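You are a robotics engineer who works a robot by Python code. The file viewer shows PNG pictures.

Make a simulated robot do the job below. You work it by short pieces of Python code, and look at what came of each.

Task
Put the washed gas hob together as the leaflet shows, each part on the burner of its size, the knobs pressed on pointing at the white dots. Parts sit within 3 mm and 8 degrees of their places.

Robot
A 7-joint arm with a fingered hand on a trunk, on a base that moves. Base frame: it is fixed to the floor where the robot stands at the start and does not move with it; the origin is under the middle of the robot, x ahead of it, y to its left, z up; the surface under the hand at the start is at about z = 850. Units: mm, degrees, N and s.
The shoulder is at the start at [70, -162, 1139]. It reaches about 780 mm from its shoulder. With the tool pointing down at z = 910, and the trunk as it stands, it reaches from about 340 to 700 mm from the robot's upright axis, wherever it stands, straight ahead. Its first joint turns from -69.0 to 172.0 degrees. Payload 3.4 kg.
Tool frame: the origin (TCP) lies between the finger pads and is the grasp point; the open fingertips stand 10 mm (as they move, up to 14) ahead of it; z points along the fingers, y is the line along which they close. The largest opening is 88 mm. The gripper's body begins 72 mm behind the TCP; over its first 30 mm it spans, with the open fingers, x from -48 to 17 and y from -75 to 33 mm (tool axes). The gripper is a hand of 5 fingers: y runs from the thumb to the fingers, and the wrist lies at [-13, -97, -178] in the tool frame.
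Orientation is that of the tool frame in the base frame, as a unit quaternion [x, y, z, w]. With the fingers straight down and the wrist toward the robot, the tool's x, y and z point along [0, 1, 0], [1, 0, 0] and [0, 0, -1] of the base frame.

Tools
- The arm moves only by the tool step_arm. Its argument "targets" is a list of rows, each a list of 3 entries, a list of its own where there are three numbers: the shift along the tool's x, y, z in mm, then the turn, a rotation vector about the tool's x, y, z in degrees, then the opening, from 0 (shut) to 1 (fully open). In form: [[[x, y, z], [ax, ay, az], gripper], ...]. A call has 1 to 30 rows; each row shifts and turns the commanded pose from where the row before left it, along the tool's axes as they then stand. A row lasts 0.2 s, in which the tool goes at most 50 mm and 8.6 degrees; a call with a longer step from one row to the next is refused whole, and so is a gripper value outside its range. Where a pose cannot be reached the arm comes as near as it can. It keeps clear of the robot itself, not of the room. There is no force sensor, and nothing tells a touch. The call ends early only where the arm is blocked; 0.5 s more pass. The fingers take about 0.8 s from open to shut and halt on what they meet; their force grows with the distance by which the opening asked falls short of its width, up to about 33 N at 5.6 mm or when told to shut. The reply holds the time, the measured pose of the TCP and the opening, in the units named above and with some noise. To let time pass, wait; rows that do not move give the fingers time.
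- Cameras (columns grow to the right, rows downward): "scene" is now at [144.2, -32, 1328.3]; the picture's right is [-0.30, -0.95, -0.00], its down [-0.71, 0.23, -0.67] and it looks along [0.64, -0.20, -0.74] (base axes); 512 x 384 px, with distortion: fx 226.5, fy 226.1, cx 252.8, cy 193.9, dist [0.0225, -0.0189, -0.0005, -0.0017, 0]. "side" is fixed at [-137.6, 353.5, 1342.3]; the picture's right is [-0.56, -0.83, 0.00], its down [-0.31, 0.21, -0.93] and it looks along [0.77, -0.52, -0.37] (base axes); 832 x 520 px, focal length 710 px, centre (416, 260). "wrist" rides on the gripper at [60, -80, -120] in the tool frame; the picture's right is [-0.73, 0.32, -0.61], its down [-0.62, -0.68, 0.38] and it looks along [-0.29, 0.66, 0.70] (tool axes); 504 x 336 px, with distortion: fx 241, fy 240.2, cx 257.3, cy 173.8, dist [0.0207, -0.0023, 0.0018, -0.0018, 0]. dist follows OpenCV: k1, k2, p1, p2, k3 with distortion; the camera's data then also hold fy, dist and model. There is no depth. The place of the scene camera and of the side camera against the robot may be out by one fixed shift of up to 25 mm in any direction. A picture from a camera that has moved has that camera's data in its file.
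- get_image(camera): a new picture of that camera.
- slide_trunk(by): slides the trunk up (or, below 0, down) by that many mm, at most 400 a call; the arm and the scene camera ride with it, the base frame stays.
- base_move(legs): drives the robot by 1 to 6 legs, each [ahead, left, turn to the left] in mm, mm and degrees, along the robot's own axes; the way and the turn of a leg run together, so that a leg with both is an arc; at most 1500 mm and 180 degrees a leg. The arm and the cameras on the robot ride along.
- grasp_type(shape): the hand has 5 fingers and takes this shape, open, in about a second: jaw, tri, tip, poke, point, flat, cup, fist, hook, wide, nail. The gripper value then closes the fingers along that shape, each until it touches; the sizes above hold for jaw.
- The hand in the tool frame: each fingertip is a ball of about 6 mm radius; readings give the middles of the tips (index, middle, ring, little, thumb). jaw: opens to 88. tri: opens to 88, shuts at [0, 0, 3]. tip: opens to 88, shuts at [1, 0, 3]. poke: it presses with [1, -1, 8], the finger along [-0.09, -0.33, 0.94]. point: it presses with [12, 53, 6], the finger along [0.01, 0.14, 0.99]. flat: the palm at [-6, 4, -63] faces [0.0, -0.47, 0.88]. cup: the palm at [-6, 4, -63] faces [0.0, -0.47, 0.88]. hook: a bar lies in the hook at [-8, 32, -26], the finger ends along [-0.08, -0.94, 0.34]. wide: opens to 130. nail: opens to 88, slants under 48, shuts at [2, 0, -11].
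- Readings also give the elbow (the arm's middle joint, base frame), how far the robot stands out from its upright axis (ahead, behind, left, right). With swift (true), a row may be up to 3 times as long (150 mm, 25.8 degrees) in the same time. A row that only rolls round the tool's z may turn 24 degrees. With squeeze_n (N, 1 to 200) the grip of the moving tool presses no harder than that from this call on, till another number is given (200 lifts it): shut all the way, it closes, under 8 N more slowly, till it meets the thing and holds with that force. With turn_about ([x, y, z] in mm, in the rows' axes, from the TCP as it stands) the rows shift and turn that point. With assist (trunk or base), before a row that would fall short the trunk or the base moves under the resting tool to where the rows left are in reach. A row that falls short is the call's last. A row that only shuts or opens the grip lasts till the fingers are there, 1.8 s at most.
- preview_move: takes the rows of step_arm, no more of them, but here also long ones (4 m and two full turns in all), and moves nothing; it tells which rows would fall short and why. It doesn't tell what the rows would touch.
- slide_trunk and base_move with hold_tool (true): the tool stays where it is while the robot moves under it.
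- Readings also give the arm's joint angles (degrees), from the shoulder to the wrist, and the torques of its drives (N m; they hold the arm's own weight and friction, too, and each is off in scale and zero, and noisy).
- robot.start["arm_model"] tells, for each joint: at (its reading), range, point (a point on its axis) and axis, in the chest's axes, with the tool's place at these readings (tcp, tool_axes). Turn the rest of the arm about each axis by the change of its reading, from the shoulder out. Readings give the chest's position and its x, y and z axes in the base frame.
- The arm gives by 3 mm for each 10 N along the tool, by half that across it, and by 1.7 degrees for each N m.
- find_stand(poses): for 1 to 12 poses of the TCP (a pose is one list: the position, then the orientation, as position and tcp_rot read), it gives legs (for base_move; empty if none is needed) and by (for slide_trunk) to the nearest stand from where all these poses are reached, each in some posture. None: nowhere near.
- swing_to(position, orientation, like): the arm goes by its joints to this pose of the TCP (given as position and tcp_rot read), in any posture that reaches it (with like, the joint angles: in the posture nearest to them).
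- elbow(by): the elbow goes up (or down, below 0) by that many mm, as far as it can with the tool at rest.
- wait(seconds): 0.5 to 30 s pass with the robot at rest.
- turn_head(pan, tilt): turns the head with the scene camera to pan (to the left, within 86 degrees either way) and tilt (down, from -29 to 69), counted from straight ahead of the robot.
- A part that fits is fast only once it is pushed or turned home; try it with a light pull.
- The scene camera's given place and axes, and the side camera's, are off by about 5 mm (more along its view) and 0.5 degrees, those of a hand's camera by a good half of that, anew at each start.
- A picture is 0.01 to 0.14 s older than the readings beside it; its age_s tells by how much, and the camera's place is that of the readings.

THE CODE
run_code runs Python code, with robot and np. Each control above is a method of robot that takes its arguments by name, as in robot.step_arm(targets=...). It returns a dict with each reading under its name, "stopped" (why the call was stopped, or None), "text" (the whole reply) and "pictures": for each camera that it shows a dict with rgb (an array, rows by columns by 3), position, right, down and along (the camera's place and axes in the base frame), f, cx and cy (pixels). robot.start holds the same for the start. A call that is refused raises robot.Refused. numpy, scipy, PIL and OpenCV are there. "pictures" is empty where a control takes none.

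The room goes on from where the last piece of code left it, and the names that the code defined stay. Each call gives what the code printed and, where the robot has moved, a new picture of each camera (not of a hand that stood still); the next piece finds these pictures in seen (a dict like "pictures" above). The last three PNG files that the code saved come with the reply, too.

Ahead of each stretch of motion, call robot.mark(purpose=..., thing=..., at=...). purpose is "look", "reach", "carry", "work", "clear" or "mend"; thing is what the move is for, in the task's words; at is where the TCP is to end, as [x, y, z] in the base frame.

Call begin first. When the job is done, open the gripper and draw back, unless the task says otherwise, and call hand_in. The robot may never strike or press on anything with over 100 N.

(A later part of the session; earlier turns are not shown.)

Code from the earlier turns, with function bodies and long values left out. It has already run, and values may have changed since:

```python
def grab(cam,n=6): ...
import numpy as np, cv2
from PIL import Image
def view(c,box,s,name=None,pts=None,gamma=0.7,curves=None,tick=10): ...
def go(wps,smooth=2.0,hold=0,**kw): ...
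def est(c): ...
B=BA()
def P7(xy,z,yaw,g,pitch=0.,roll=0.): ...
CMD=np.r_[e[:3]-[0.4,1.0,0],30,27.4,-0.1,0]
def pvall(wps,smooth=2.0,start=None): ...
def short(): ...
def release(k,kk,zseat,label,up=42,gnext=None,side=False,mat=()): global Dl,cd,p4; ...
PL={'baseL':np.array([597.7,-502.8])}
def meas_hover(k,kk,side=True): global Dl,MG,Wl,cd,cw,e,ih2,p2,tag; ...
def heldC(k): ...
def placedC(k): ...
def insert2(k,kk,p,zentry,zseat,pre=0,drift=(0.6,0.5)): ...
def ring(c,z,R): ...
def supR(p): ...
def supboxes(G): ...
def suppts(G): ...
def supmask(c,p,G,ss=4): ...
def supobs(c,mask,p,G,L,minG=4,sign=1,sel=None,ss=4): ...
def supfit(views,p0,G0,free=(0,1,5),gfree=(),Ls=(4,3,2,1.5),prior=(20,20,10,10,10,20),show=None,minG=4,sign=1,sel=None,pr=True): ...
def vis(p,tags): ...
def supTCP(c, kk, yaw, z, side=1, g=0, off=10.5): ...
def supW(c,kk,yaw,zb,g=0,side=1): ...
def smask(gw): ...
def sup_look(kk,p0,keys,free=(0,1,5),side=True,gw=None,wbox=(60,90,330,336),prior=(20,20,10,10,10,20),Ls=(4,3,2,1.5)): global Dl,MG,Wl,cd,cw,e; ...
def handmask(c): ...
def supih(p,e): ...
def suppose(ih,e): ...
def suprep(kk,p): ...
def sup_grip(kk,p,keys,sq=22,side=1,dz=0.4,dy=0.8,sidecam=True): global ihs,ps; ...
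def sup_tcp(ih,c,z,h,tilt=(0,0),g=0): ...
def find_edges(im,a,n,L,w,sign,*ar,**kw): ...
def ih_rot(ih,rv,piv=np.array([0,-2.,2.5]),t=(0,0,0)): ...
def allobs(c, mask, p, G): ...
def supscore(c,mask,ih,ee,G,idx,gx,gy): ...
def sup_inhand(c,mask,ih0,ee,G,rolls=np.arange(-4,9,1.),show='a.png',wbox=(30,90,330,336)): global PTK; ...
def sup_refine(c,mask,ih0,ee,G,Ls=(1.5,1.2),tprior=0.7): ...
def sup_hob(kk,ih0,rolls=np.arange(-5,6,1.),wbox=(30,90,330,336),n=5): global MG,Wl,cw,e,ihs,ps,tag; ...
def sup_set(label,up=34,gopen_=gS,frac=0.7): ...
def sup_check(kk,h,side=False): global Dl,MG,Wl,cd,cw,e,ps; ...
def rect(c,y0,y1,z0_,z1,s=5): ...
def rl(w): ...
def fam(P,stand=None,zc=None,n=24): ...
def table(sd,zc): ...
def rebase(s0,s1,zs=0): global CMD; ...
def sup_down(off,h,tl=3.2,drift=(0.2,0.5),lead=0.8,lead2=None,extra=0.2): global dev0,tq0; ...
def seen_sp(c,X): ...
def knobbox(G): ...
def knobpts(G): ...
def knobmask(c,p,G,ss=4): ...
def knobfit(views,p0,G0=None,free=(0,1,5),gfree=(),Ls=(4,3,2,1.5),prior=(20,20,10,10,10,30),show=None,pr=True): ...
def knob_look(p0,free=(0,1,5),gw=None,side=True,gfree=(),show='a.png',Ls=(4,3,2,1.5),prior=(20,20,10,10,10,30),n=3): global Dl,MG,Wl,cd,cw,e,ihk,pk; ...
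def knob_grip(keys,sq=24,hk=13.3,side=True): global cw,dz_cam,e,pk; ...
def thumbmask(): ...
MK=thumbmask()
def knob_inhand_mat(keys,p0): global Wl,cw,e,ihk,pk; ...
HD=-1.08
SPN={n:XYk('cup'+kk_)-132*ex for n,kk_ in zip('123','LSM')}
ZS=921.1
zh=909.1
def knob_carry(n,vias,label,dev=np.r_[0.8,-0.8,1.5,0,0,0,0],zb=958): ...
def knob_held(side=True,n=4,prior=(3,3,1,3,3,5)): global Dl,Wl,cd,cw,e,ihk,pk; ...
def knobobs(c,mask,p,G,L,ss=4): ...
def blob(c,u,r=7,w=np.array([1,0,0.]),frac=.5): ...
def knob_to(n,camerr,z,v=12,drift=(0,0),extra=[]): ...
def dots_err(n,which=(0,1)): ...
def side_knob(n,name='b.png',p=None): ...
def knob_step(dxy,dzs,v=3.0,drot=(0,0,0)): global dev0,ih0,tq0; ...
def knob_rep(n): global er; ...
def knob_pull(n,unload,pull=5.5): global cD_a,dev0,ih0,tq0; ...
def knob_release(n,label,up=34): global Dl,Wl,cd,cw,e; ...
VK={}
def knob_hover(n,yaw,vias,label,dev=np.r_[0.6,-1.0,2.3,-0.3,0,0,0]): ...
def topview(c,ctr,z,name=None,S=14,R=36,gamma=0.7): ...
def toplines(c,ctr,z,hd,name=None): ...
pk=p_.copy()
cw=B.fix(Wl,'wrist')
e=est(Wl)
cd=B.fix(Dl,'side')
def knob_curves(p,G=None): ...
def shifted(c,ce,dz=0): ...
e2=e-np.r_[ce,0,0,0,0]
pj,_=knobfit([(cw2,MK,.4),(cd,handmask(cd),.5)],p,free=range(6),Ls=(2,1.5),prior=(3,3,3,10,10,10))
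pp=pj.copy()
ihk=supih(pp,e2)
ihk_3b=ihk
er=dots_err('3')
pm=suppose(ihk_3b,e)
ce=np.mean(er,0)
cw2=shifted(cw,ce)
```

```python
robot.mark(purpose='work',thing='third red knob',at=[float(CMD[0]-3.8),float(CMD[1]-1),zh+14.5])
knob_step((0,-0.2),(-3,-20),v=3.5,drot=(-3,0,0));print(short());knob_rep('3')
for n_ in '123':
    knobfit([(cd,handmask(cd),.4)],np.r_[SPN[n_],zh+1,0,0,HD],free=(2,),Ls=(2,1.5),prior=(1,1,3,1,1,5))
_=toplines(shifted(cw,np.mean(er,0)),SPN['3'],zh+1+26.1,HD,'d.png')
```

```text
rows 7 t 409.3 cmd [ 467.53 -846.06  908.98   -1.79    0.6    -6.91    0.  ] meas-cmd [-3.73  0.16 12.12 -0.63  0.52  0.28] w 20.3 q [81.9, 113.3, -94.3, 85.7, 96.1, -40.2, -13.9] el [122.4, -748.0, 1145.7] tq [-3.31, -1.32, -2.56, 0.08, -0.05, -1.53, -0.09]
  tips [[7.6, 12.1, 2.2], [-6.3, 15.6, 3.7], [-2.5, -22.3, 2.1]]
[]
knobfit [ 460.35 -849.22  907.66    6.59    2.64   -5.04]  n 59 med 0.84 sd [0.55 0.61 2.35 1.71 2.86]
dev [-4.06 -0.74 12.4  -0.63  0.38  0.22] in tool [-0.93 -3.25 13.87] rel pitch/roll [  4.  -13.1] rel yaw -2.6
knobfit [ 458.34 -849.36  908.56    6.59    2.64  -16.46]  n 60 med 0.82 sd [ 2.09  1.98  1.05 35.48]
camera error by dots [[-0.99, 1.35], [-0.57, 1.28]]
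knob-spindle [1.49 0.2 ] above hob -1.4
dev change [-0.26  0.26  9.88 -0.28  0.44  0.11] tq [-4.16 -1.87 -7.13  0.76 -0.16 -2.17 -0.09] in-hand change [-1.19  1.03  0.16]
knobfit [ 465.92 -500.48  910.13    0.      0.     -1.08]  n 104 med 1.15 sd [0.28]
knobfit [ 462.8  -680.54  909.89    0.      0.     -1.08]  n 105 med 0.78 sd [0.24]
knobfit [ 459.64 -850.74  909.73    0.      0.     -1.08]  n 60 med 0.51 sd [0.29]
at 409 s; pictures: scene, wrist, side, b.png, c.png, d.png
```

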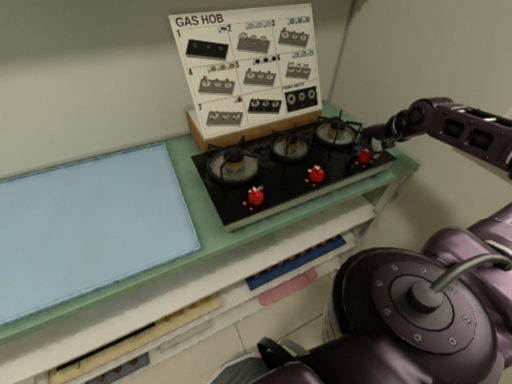

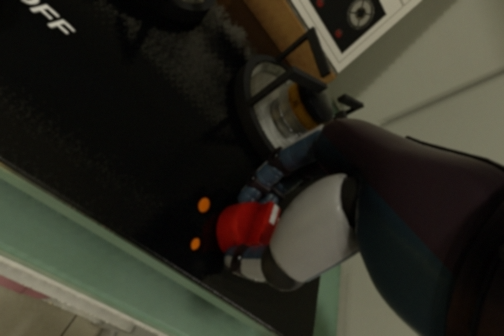

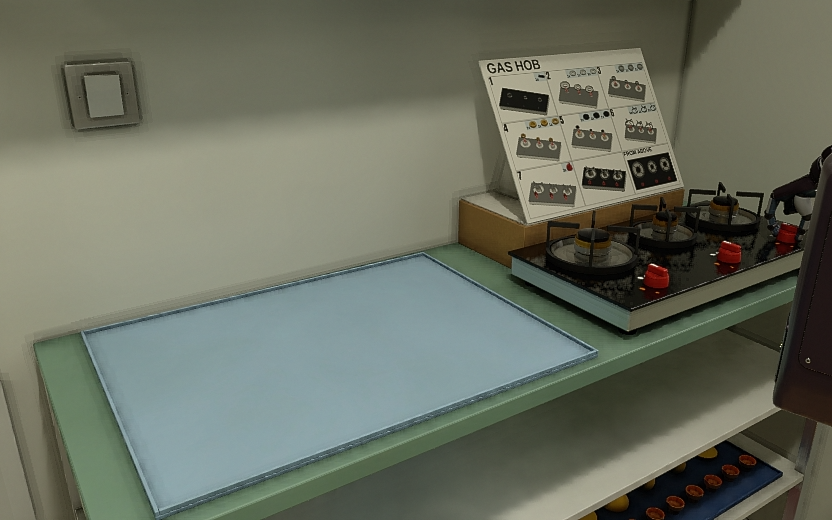

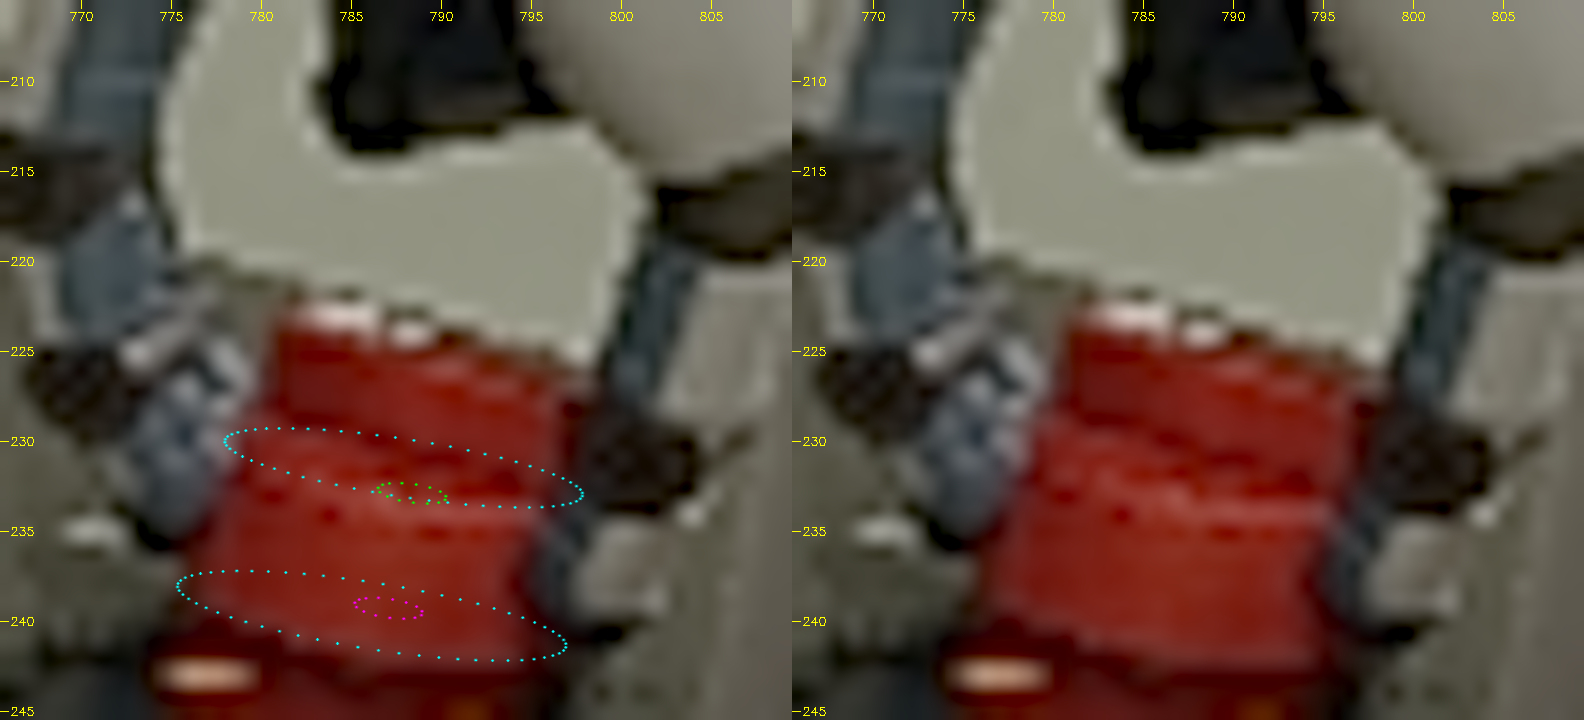

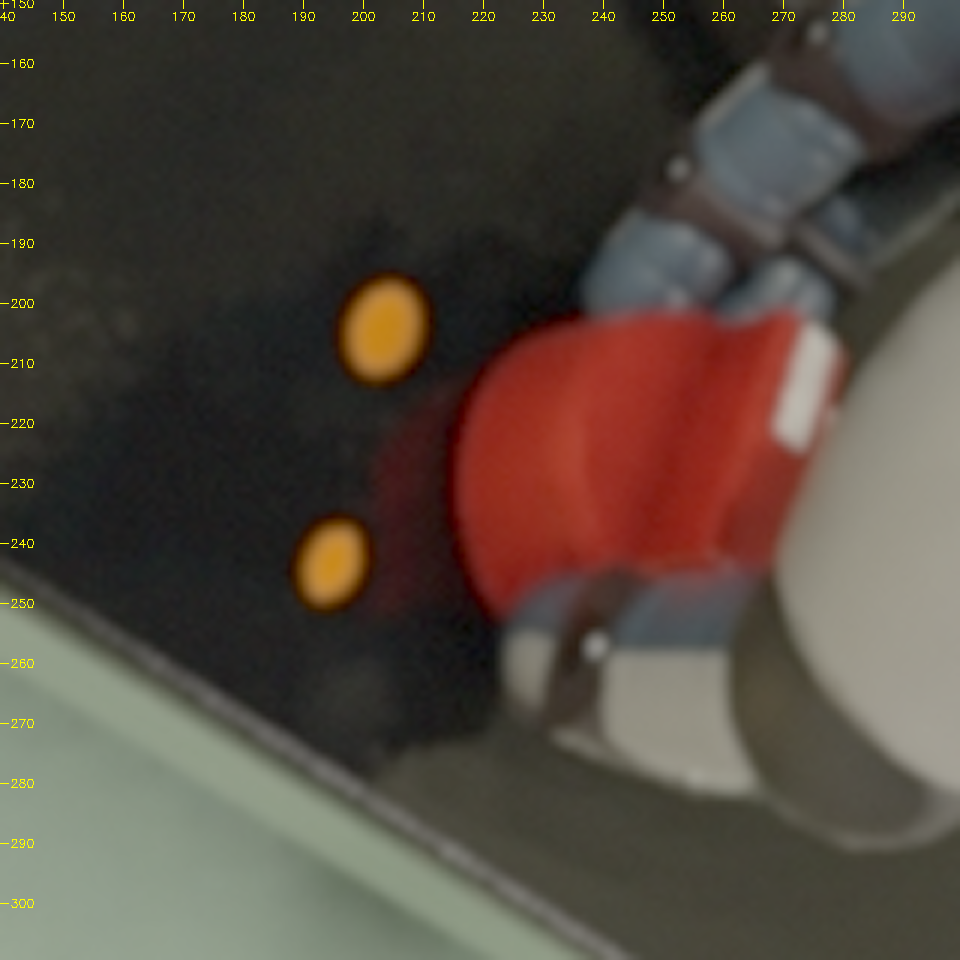

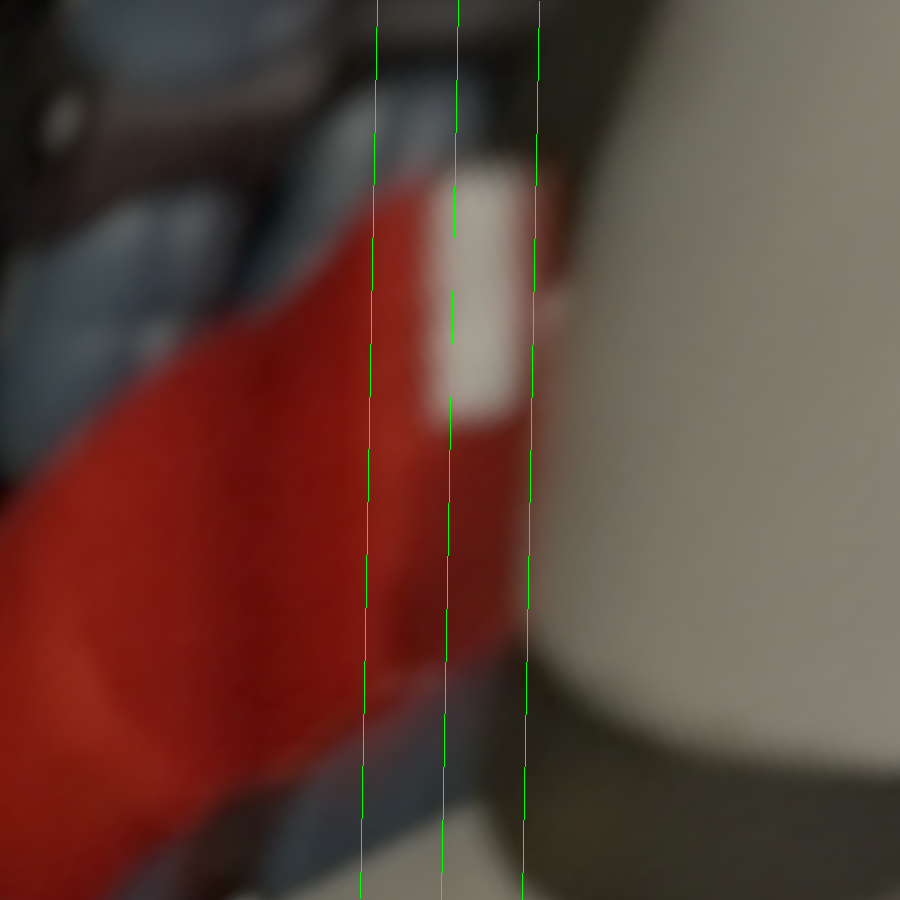

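```python
knob_pull('3',12);print(short())
for n_ in '123':
    knobfit([(cd,handmask(cd),.4)],np.r_[SPN[n_],zh+1,0,0,HD],free=(2,),Ls=(2,1.5),prior=(1,1,3,1,1,5))
```

```text
rows 3 t 410.3 cmd [ 467.53 -846.06  920.98   -1.79    0.6    -6.91    0.  ] meas-cmd [-3.83 -0.74  2.12 -0.51 -0.06  0.35] w 18.9 q [81.5, 113.7, -93.0, 86.3, 95.7, -41.5, -13.4] el [123.5, -749.3, 1148.4] tq [0.03, 1.2, 4.43, 0.07, 0.01, 0.4, 0.05]
  tips [[9.2, 11.7, 2.5], [-6.3, 15.6, 3.7], [-0.6, -23.0, 0.9]]
unloaded dev [-3.92 -1.67  0.44 -0.44 -0.11  0.35]
rows 4 t 411.5 cmd [ 467.53 -846.06  926.48   -1.79    0.6    -6.91    0.  ] meas-cmd [-4.93 -1.34 -2.08 -0.26 -0.24  0.34] w 22.6 q [81.4, 114.0, -92.4, 86.7, 95.7, -42.0, -13.5] el [118.5, -747.9, 1147.0] tq [1.9, 2.59, 7.68, -1.01, -0.09, 1.55, 0.09]
  tips [[8.0, 14.0, 2.8], [-7.6, 16.8, 3.2], [-0.2, -23.6, 2.7]]
knobfit [ 458.6  -849.12  910.41    3.98    1.39   -4.57]  n 75 med 0.78 sd [0.43 0.35 1.19 1.24 2.03]
dev [-3.83 -2.51 -2.38 -0.23 -0.3   0.39] in tool [ 0.83 -5.15 13.66] rel pitch/roll [  1.8 -10.4] rel yaw -2.6
knobfit [ 458.39 -848.41  909.64    3.98    1.39   -8.17]  n 69 med 0.71 sd [ 1.24  2.27  0.86 13.91]
camera error by dots [[-0.95, 0.41], [-0.63, 0.27]]
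knob-spindle [-0.25  1.28] above hob 1.3
dev change [ 0.09 -0.84 -2.83  0.22 -0.19  0.04] tq [ 1.87  1.39  3.25 -1.08 -0.1   1.15  0.04] in-hand change [ 1.76 -1.9  -0.21]
[]
knobfit [ 465.92 -500.48  910.14    0.      0.     -1.08]  n 104 med 1.1 sd [0.28]
knobfit [ 462.8  -680.54  909.89    0.      0.     -1.08]  n 105 med 0.82 sd [0.25]
knobfit [ 459.64 -850.74  909.62    0.      0.     -1.08]  n 74 med 0.47 sd [0.26]
at 412 s; pictures: scene, wrist, side, d.png, c.png, b.png
```

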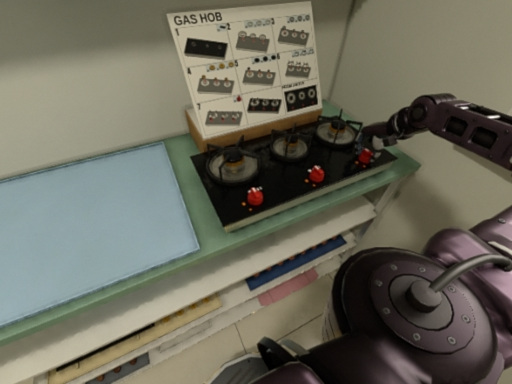

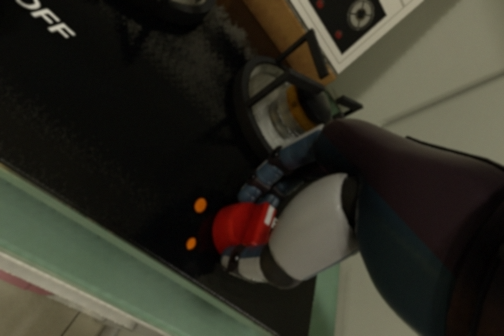

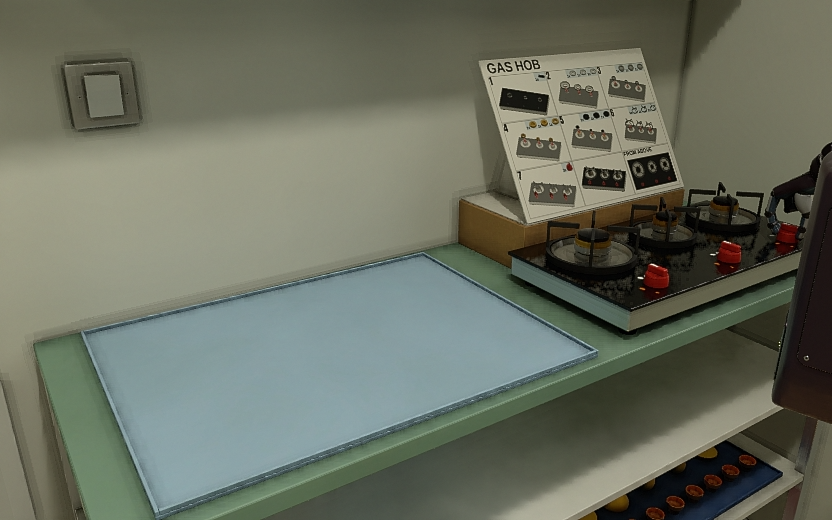

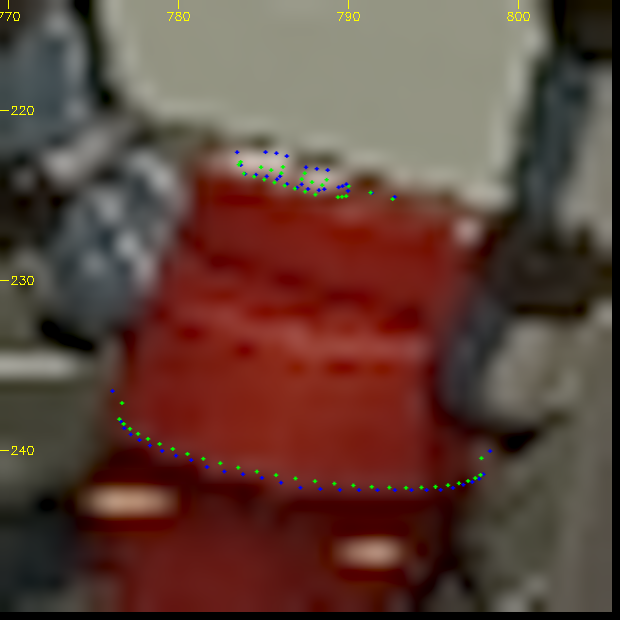

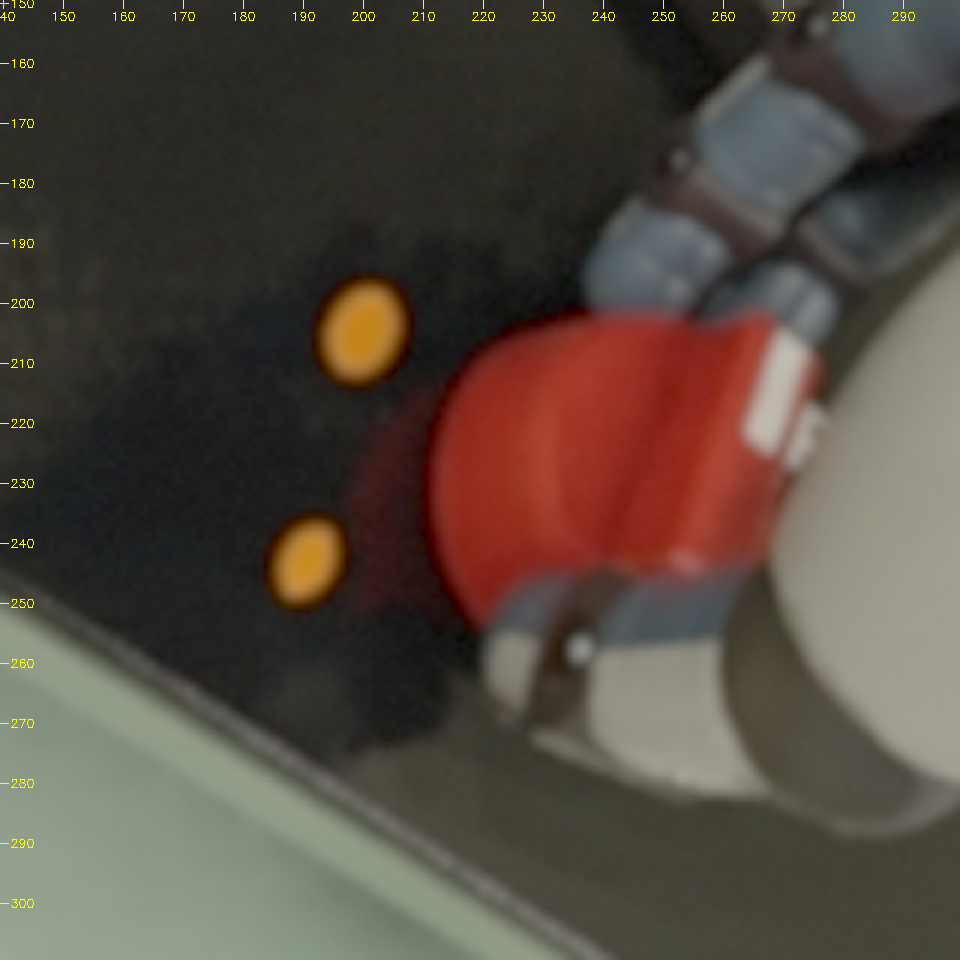

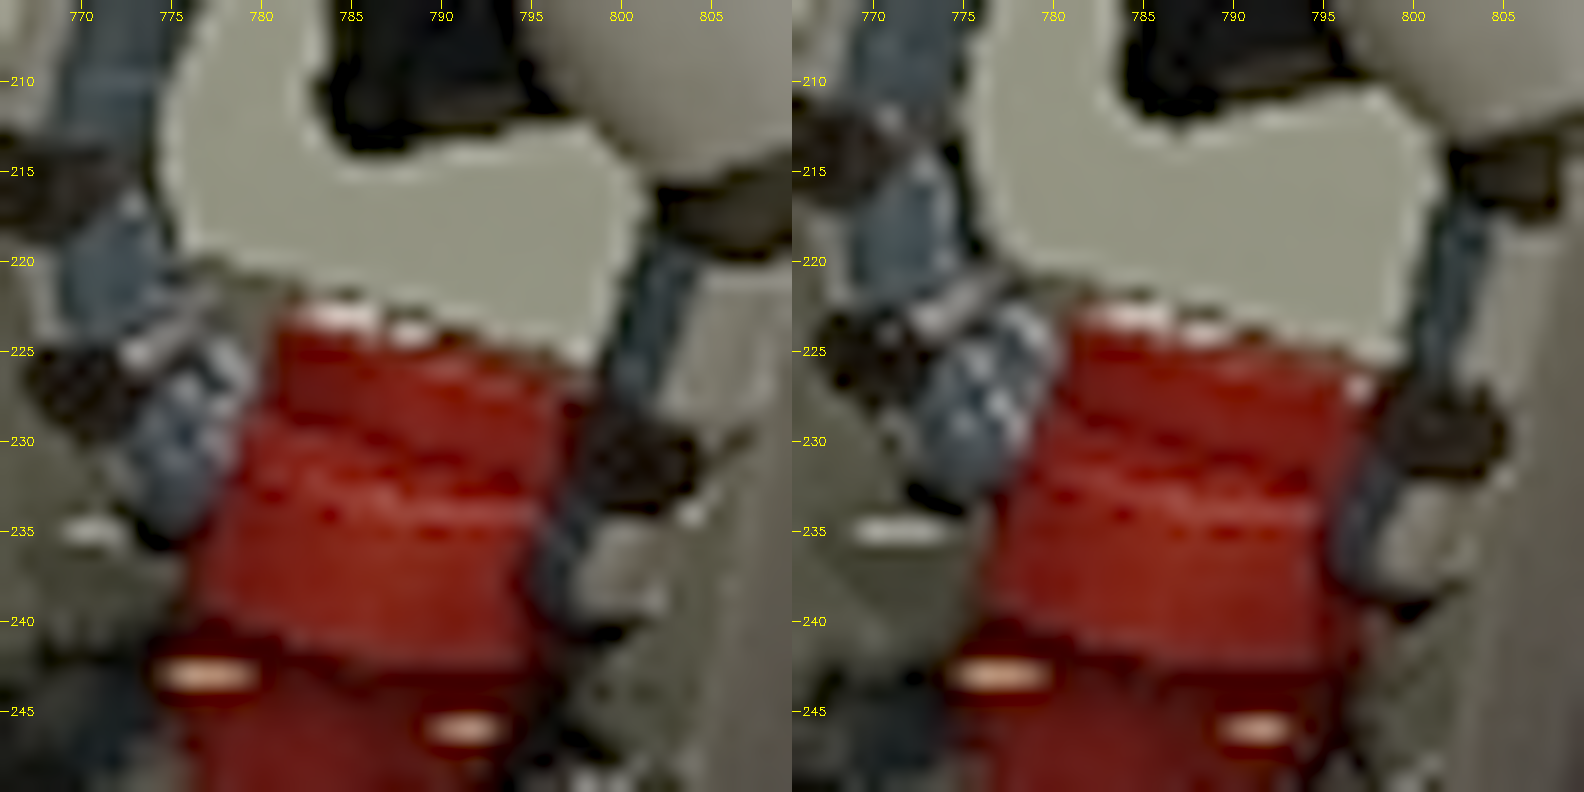

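```python
knob_release('3','third red knob');print(short())
er=dots_err('3');_=toplines(shifted(cw,np.mean(er,0)),SPN['3'],zh+1+26.1,HD,'a.png')
for n_ in '123':
    knobfit([(cd,handmask(cd),.4)],np.r_[SPN[n_],zh+1,0,0,HD],free=(2,),Ls=(2,1.5),prior=(1,1,3,1,1,5))
print(PL)
```

```text
rows 5 t 413.1 cmd [ 467.53 -846.06  958.48   -1.79    0.6    -6.91    0.56] meas-cmd [-2.43 -0.84  0.62 -0.34 -0.15  0.27] w 48.2 q [80.5, 114.6, -85.4, 86.8, 95.6, -48.1, -13.3] el [116.8, -748.6, 1152.2] tq [0.74, 1.13, 4.87, -0.32, 0.12, 0.41, 0.08]
  tips [[8.0, 29.7, 2.9], [-7.7, 30.4, 3.1], [-0.1, -31.0, 2.0]]
knobfit [ 459.91 -850.15  910.1     0.      0.     -9.76]  n 84 med 1.12 sd [0.25 0.18 1.52]
camera error by dots [[-0.25, 0.14], [0.38, 0.05]]
heading -9.762466889830767 knob-spindle [0.19 0.5 ]
[]
camera error by dots [[-0.25, 0.14], [0.38, 0.05]]
knobfit [ 465.92 -500.48  910.14    0.      0.     -1.08]  n 104 med 1.14 sd [0.28]
knobfit [ 462.8  -680.54  909.89    0.      0.     -1.08]  n 105 med 0.8 sd [0.25]
knobfit [ 459.64 -850.74  909.77    0.      0.     -1.08]  n 104 med 0.57 sd [0.23]
{'baseL': array([ 597.7, -502.8]), 'baseM': array([ 591.17, -853.72]), 'baseS': array([ 595.19, -683.63]), 'crownL': array([ 597.72, -502.57]), 'crownS': array([ 595.97, -682.68]), 'crownM': array([ 591.23, -853.48]), 'capL': array([ 598.6 , -503.09]), 'capM': array([ 590.53, -852.11]), 'capS': array([ 594.44, -683.53]), 'supM': array([ 593.79, -854.69,  909.83,   -0.  ,   -0.32,  -46.03]), 'supS': array([ 595.35, -682.95,  906.92,   -0.14,    0.94,  -45.64]), 'supL': array([ 599.91, -503.61,  911.05,    0.05,   -0.32,   41.65]), 'knob1': array([ 463.95, -499.81,  910.1 ,    0.  ,    0.  ,   -0.5 ]), 'knob2': array([ 462.89, -679.65,  910.1 ,    0.  ,    0.  ,   -1.2 ]), 'knob3': array([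 459.91, -850.15,  910.1 ,    0.  ,    0.  ,   -9.76])}
at 413 s; pictures: scene, wrist, side, c.png, a.png
```

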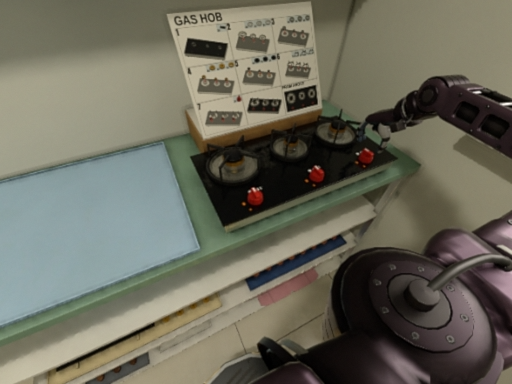

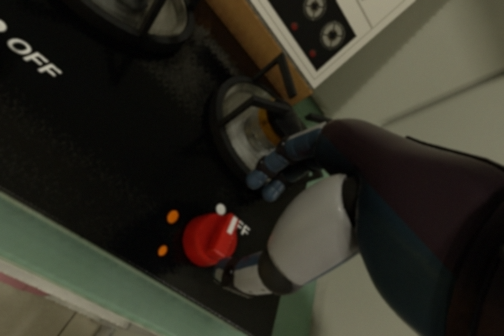

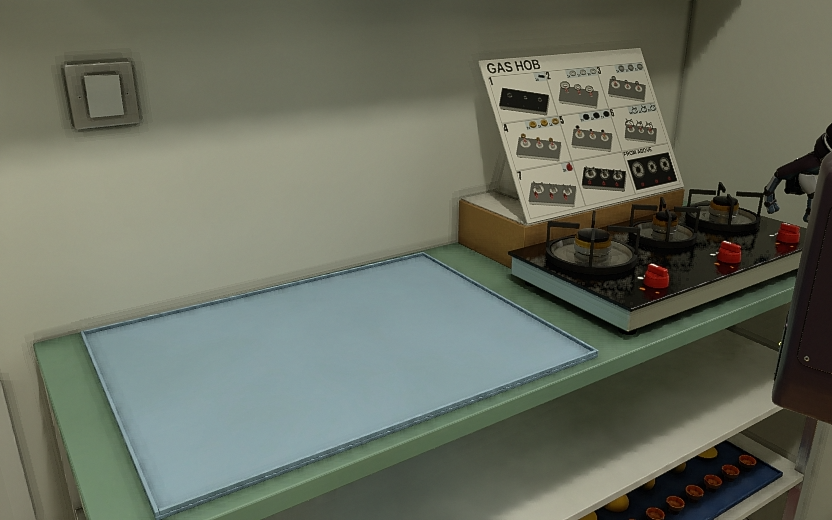

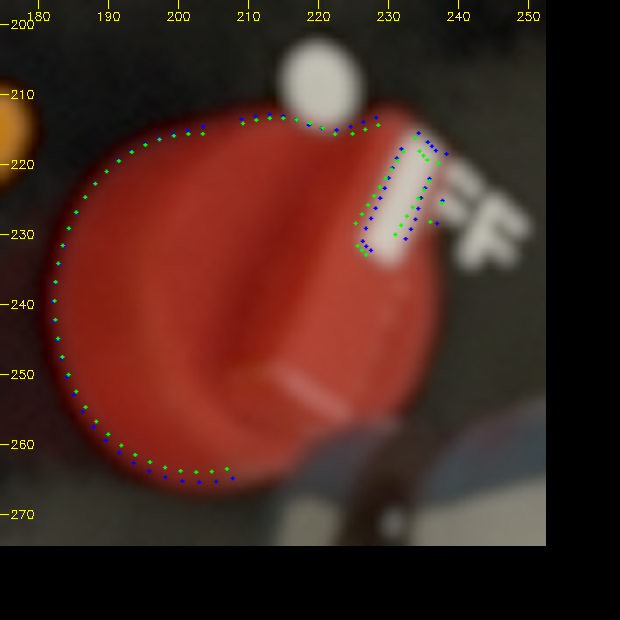

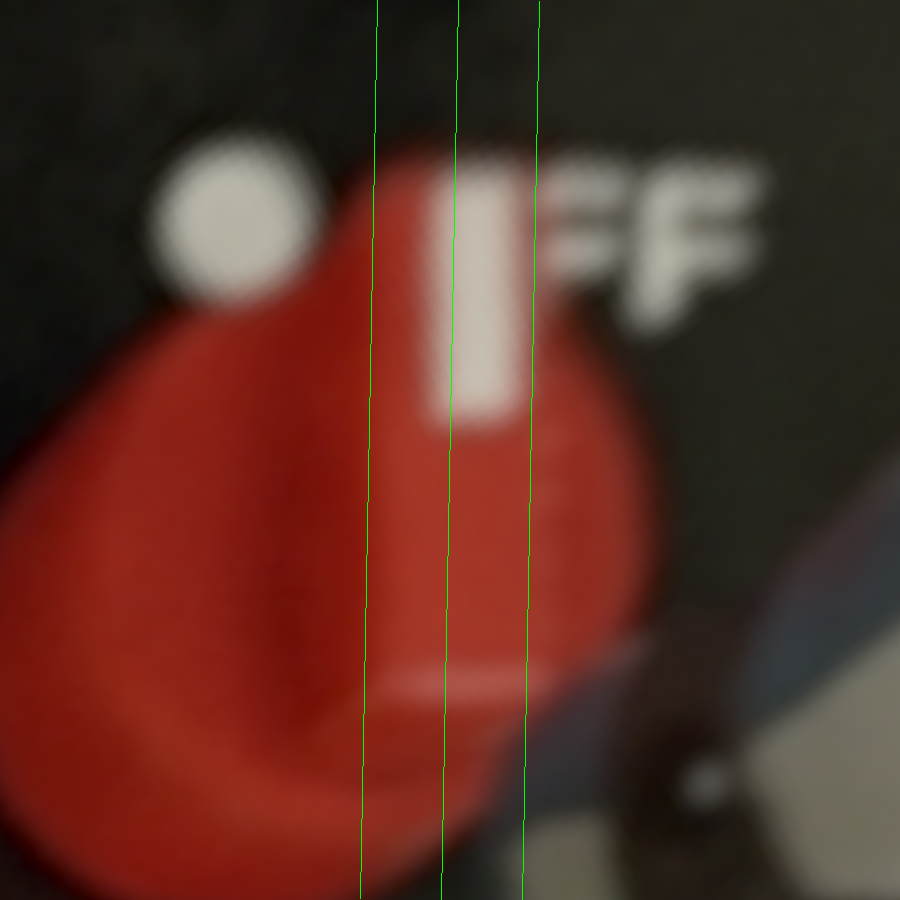

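```python
PL['knob3'][5]=0
F=P7((395,-800),1050,5,1.0);V=P7((450,-838),1005,0,0.8);V[5]=-3
print(fam(F)[0]);r=pvall([(V,25),(F,30)])
if 'every row' in r['text']:
    robot.mark(purpose='clear',thing='gas hob',at=[float(v) for v in F[:3]])
    go([(V,25),(F,30)],smooth=2.0);print(short())
Wl=grab('wrist',6);cw=B.fix(Wl,'wrist');e=est(Wl);Dl=grab('side',8);cd=B.fix(Dl,'side');Sl=grab('scene',8);cs=B.fix(Sl,'scene')
view(cd,(500,170,810,340),5,'a.png',gamma=0.6)
view(cs,(180,100,410,240),7,'b.png',gamma=0.6)
view(cd,(475,45,690,225),7,'c.png',gamma=0.9)
```

```text
17
7 rows; k 1 | every row is in reach
fingertips at the last pose, as now bent (base frame): [[421.0, -790.0, 1049.0], [424.0, -805.0, 1049.0], [389.0, -822.0, 1099.0], [388.0, -831.0, 1105.0], [361.0, -803.0, 1050.0]]
rows 7 t 415.1 cmd [ 395. -800. 1050.    5.    0.    0.    1.] meas-cmd [-1.8  -0.6   2.2  -0.06 -0.24  0.09] w 83.3 q [81.6, 126.0, -68.8, 96.9, 107.6, -68.4, -17.8] el [56.4, -737.8, 1164.1] tq [-1.11, 0.78, 4.8, -0.49, 0.3, 0.32, 0.03]
  tips [[6.4, 50.1, 1.8], [-7.5, 49.0, 4.1], [-0.3, -49.7, 1.0]]
[]
at 415 s; pictures: scene, wrist, side, a.png, b.png, c.png
```

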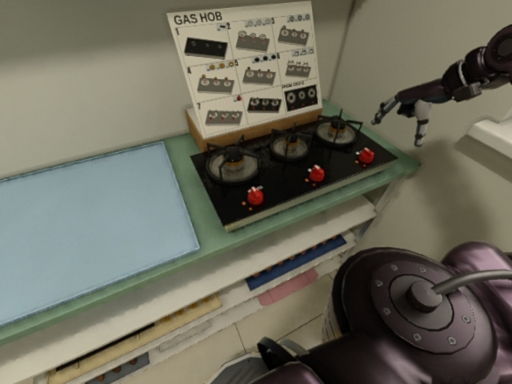

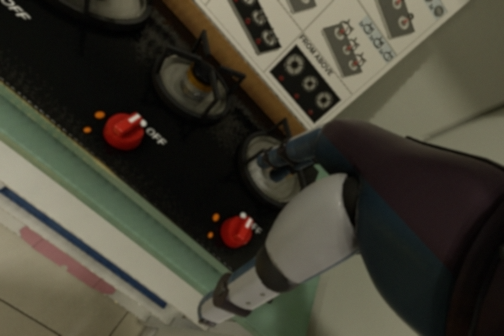

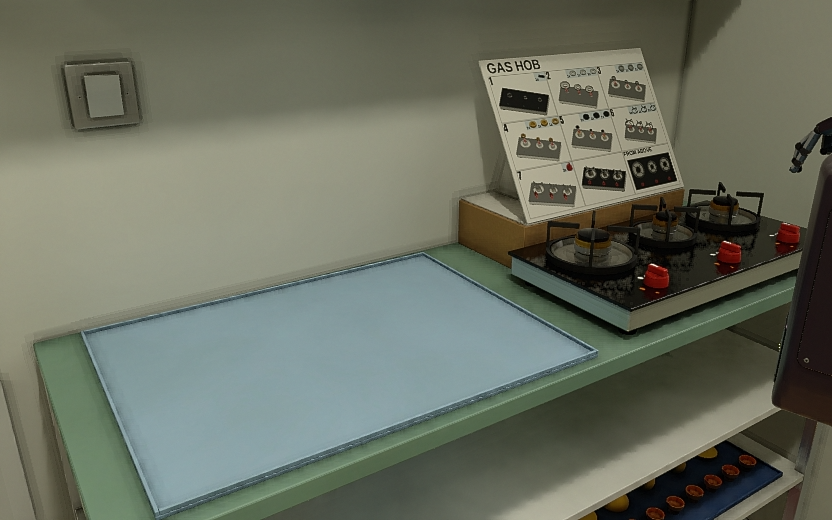

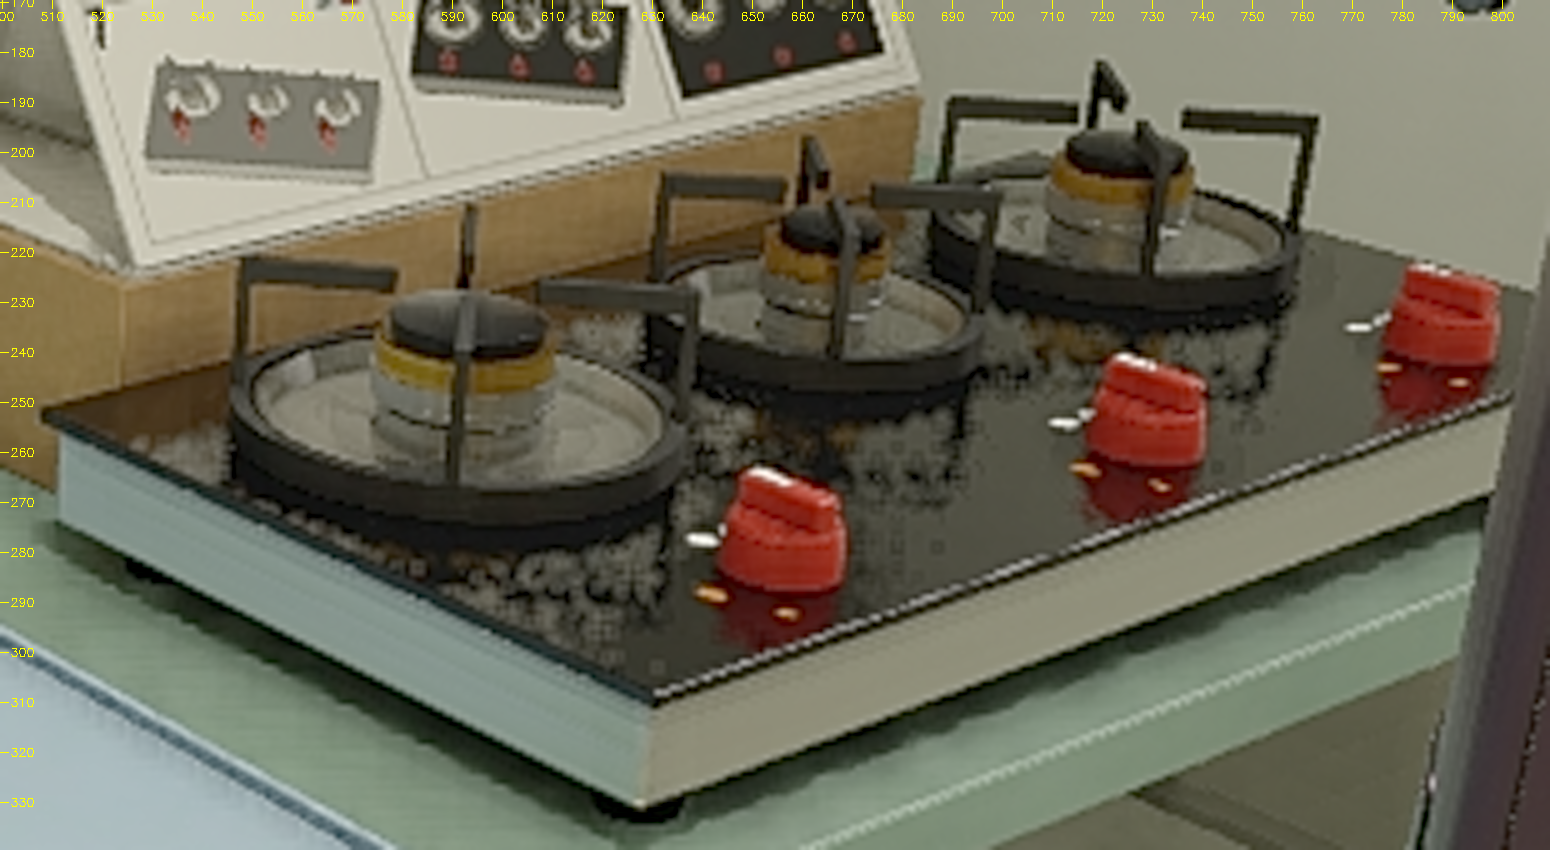

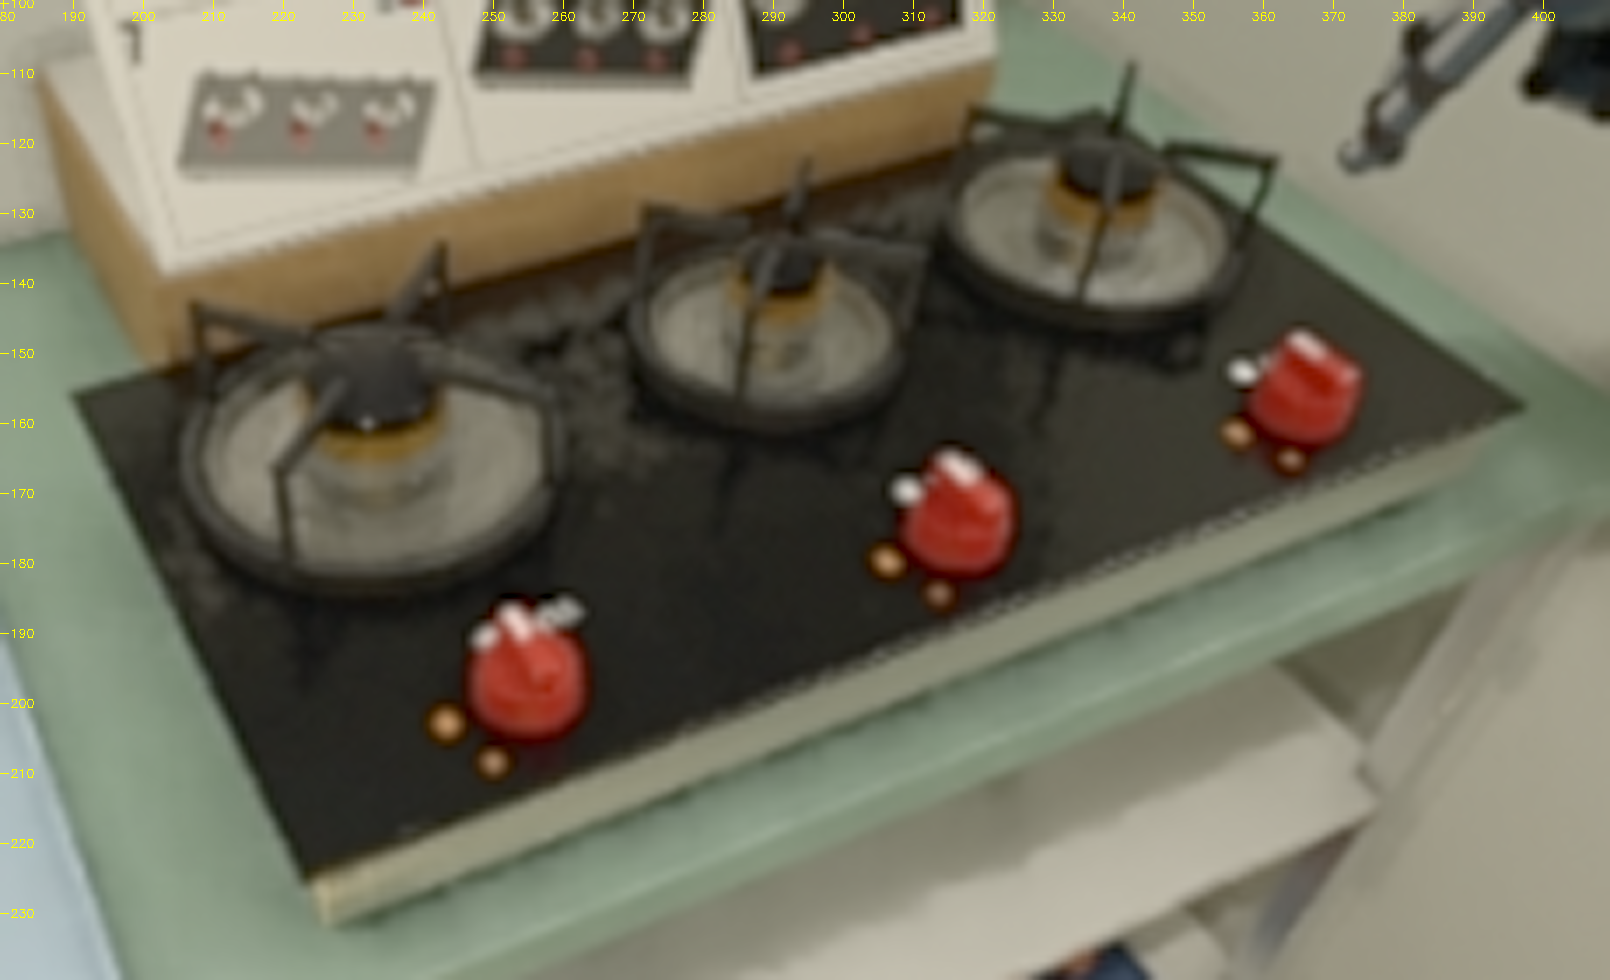

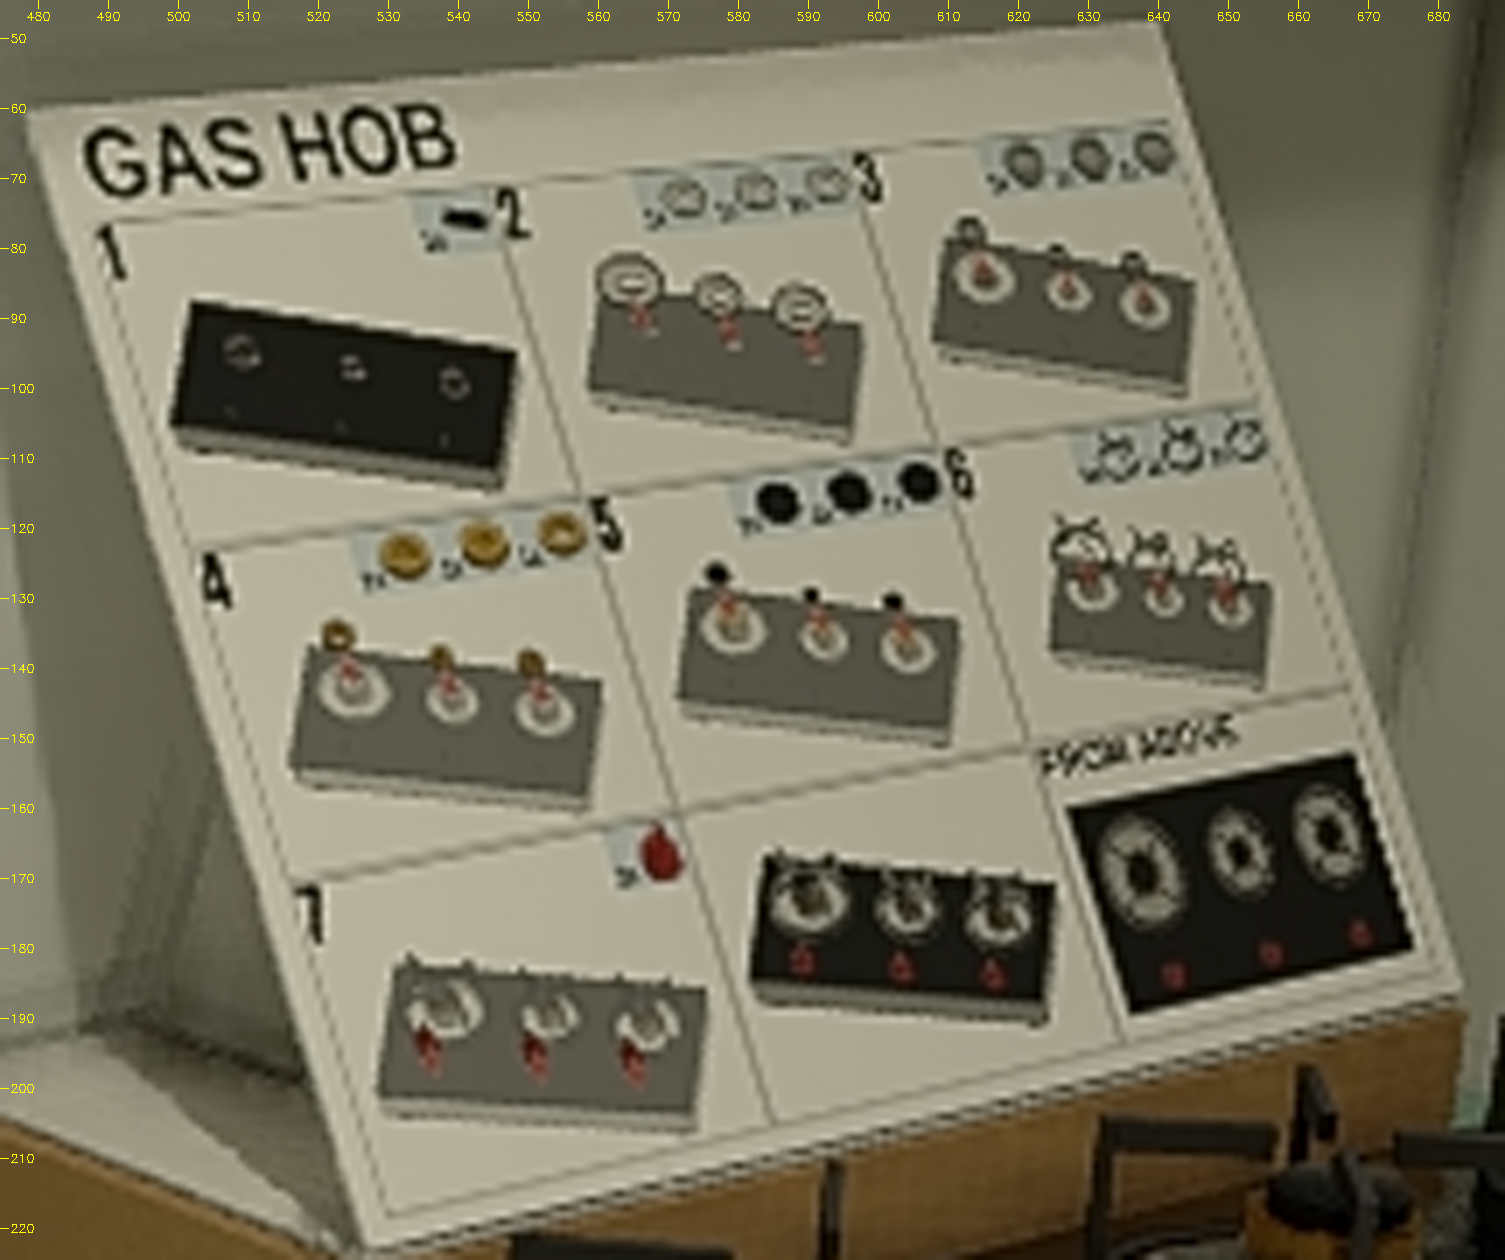

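```python
old=VK['1'][1]
a=np.asarray(old.get('rgbf',old['rgb']),float);b=np.asarray(cd.get('rgbf',cd['rgb']),float)
box=(535,175,775,295)
A=view(old,box,6,None,gamma=0.6);Bv=view(cd,box,6,None,gamma=0.6)
Image.fromarray(np.vstack([A,Bv])).save('a.png')
for n_ in '123':
    knobfit([(cd,handmask(cd),.4)],np.r_[SPN[n_],zh+1,0,0,HD],free=(2,5),Ls=(2,1.5),prior=(1,1,3,1,1,30))
ims=[]
for n_ in '23':
    er=dots_err(n_);ims.append(toplines(shifted(cw,np.mean(er,0)),SPN[n_],zh+1+26.1,HD))
Image.fromarray(np.hstack(ims)).save('b.png')
```

```text
knobfit [ 465.92 -500.48  910.06    0.      0.     -3.15]  n 103 med 1.13 sd [0.33 4.88]
knobfit [ 462.8  -680.54  909.88    0.      0.     -1.99]  n 104 med 0.8 sd [0.3  5.95]
knobfit [ 459.64 -850.74  909.8     0.      0.     -1.87]  n 104 med 0.56 sd [0.26 6.84]
camera error by dots [[-0.85, 1.19], [-0.2, 1.43]]
camera error by dots [[-0.88, 2.16], [-0.21, 2.1]]
at 415 s; pictures: a.png, b.png
```

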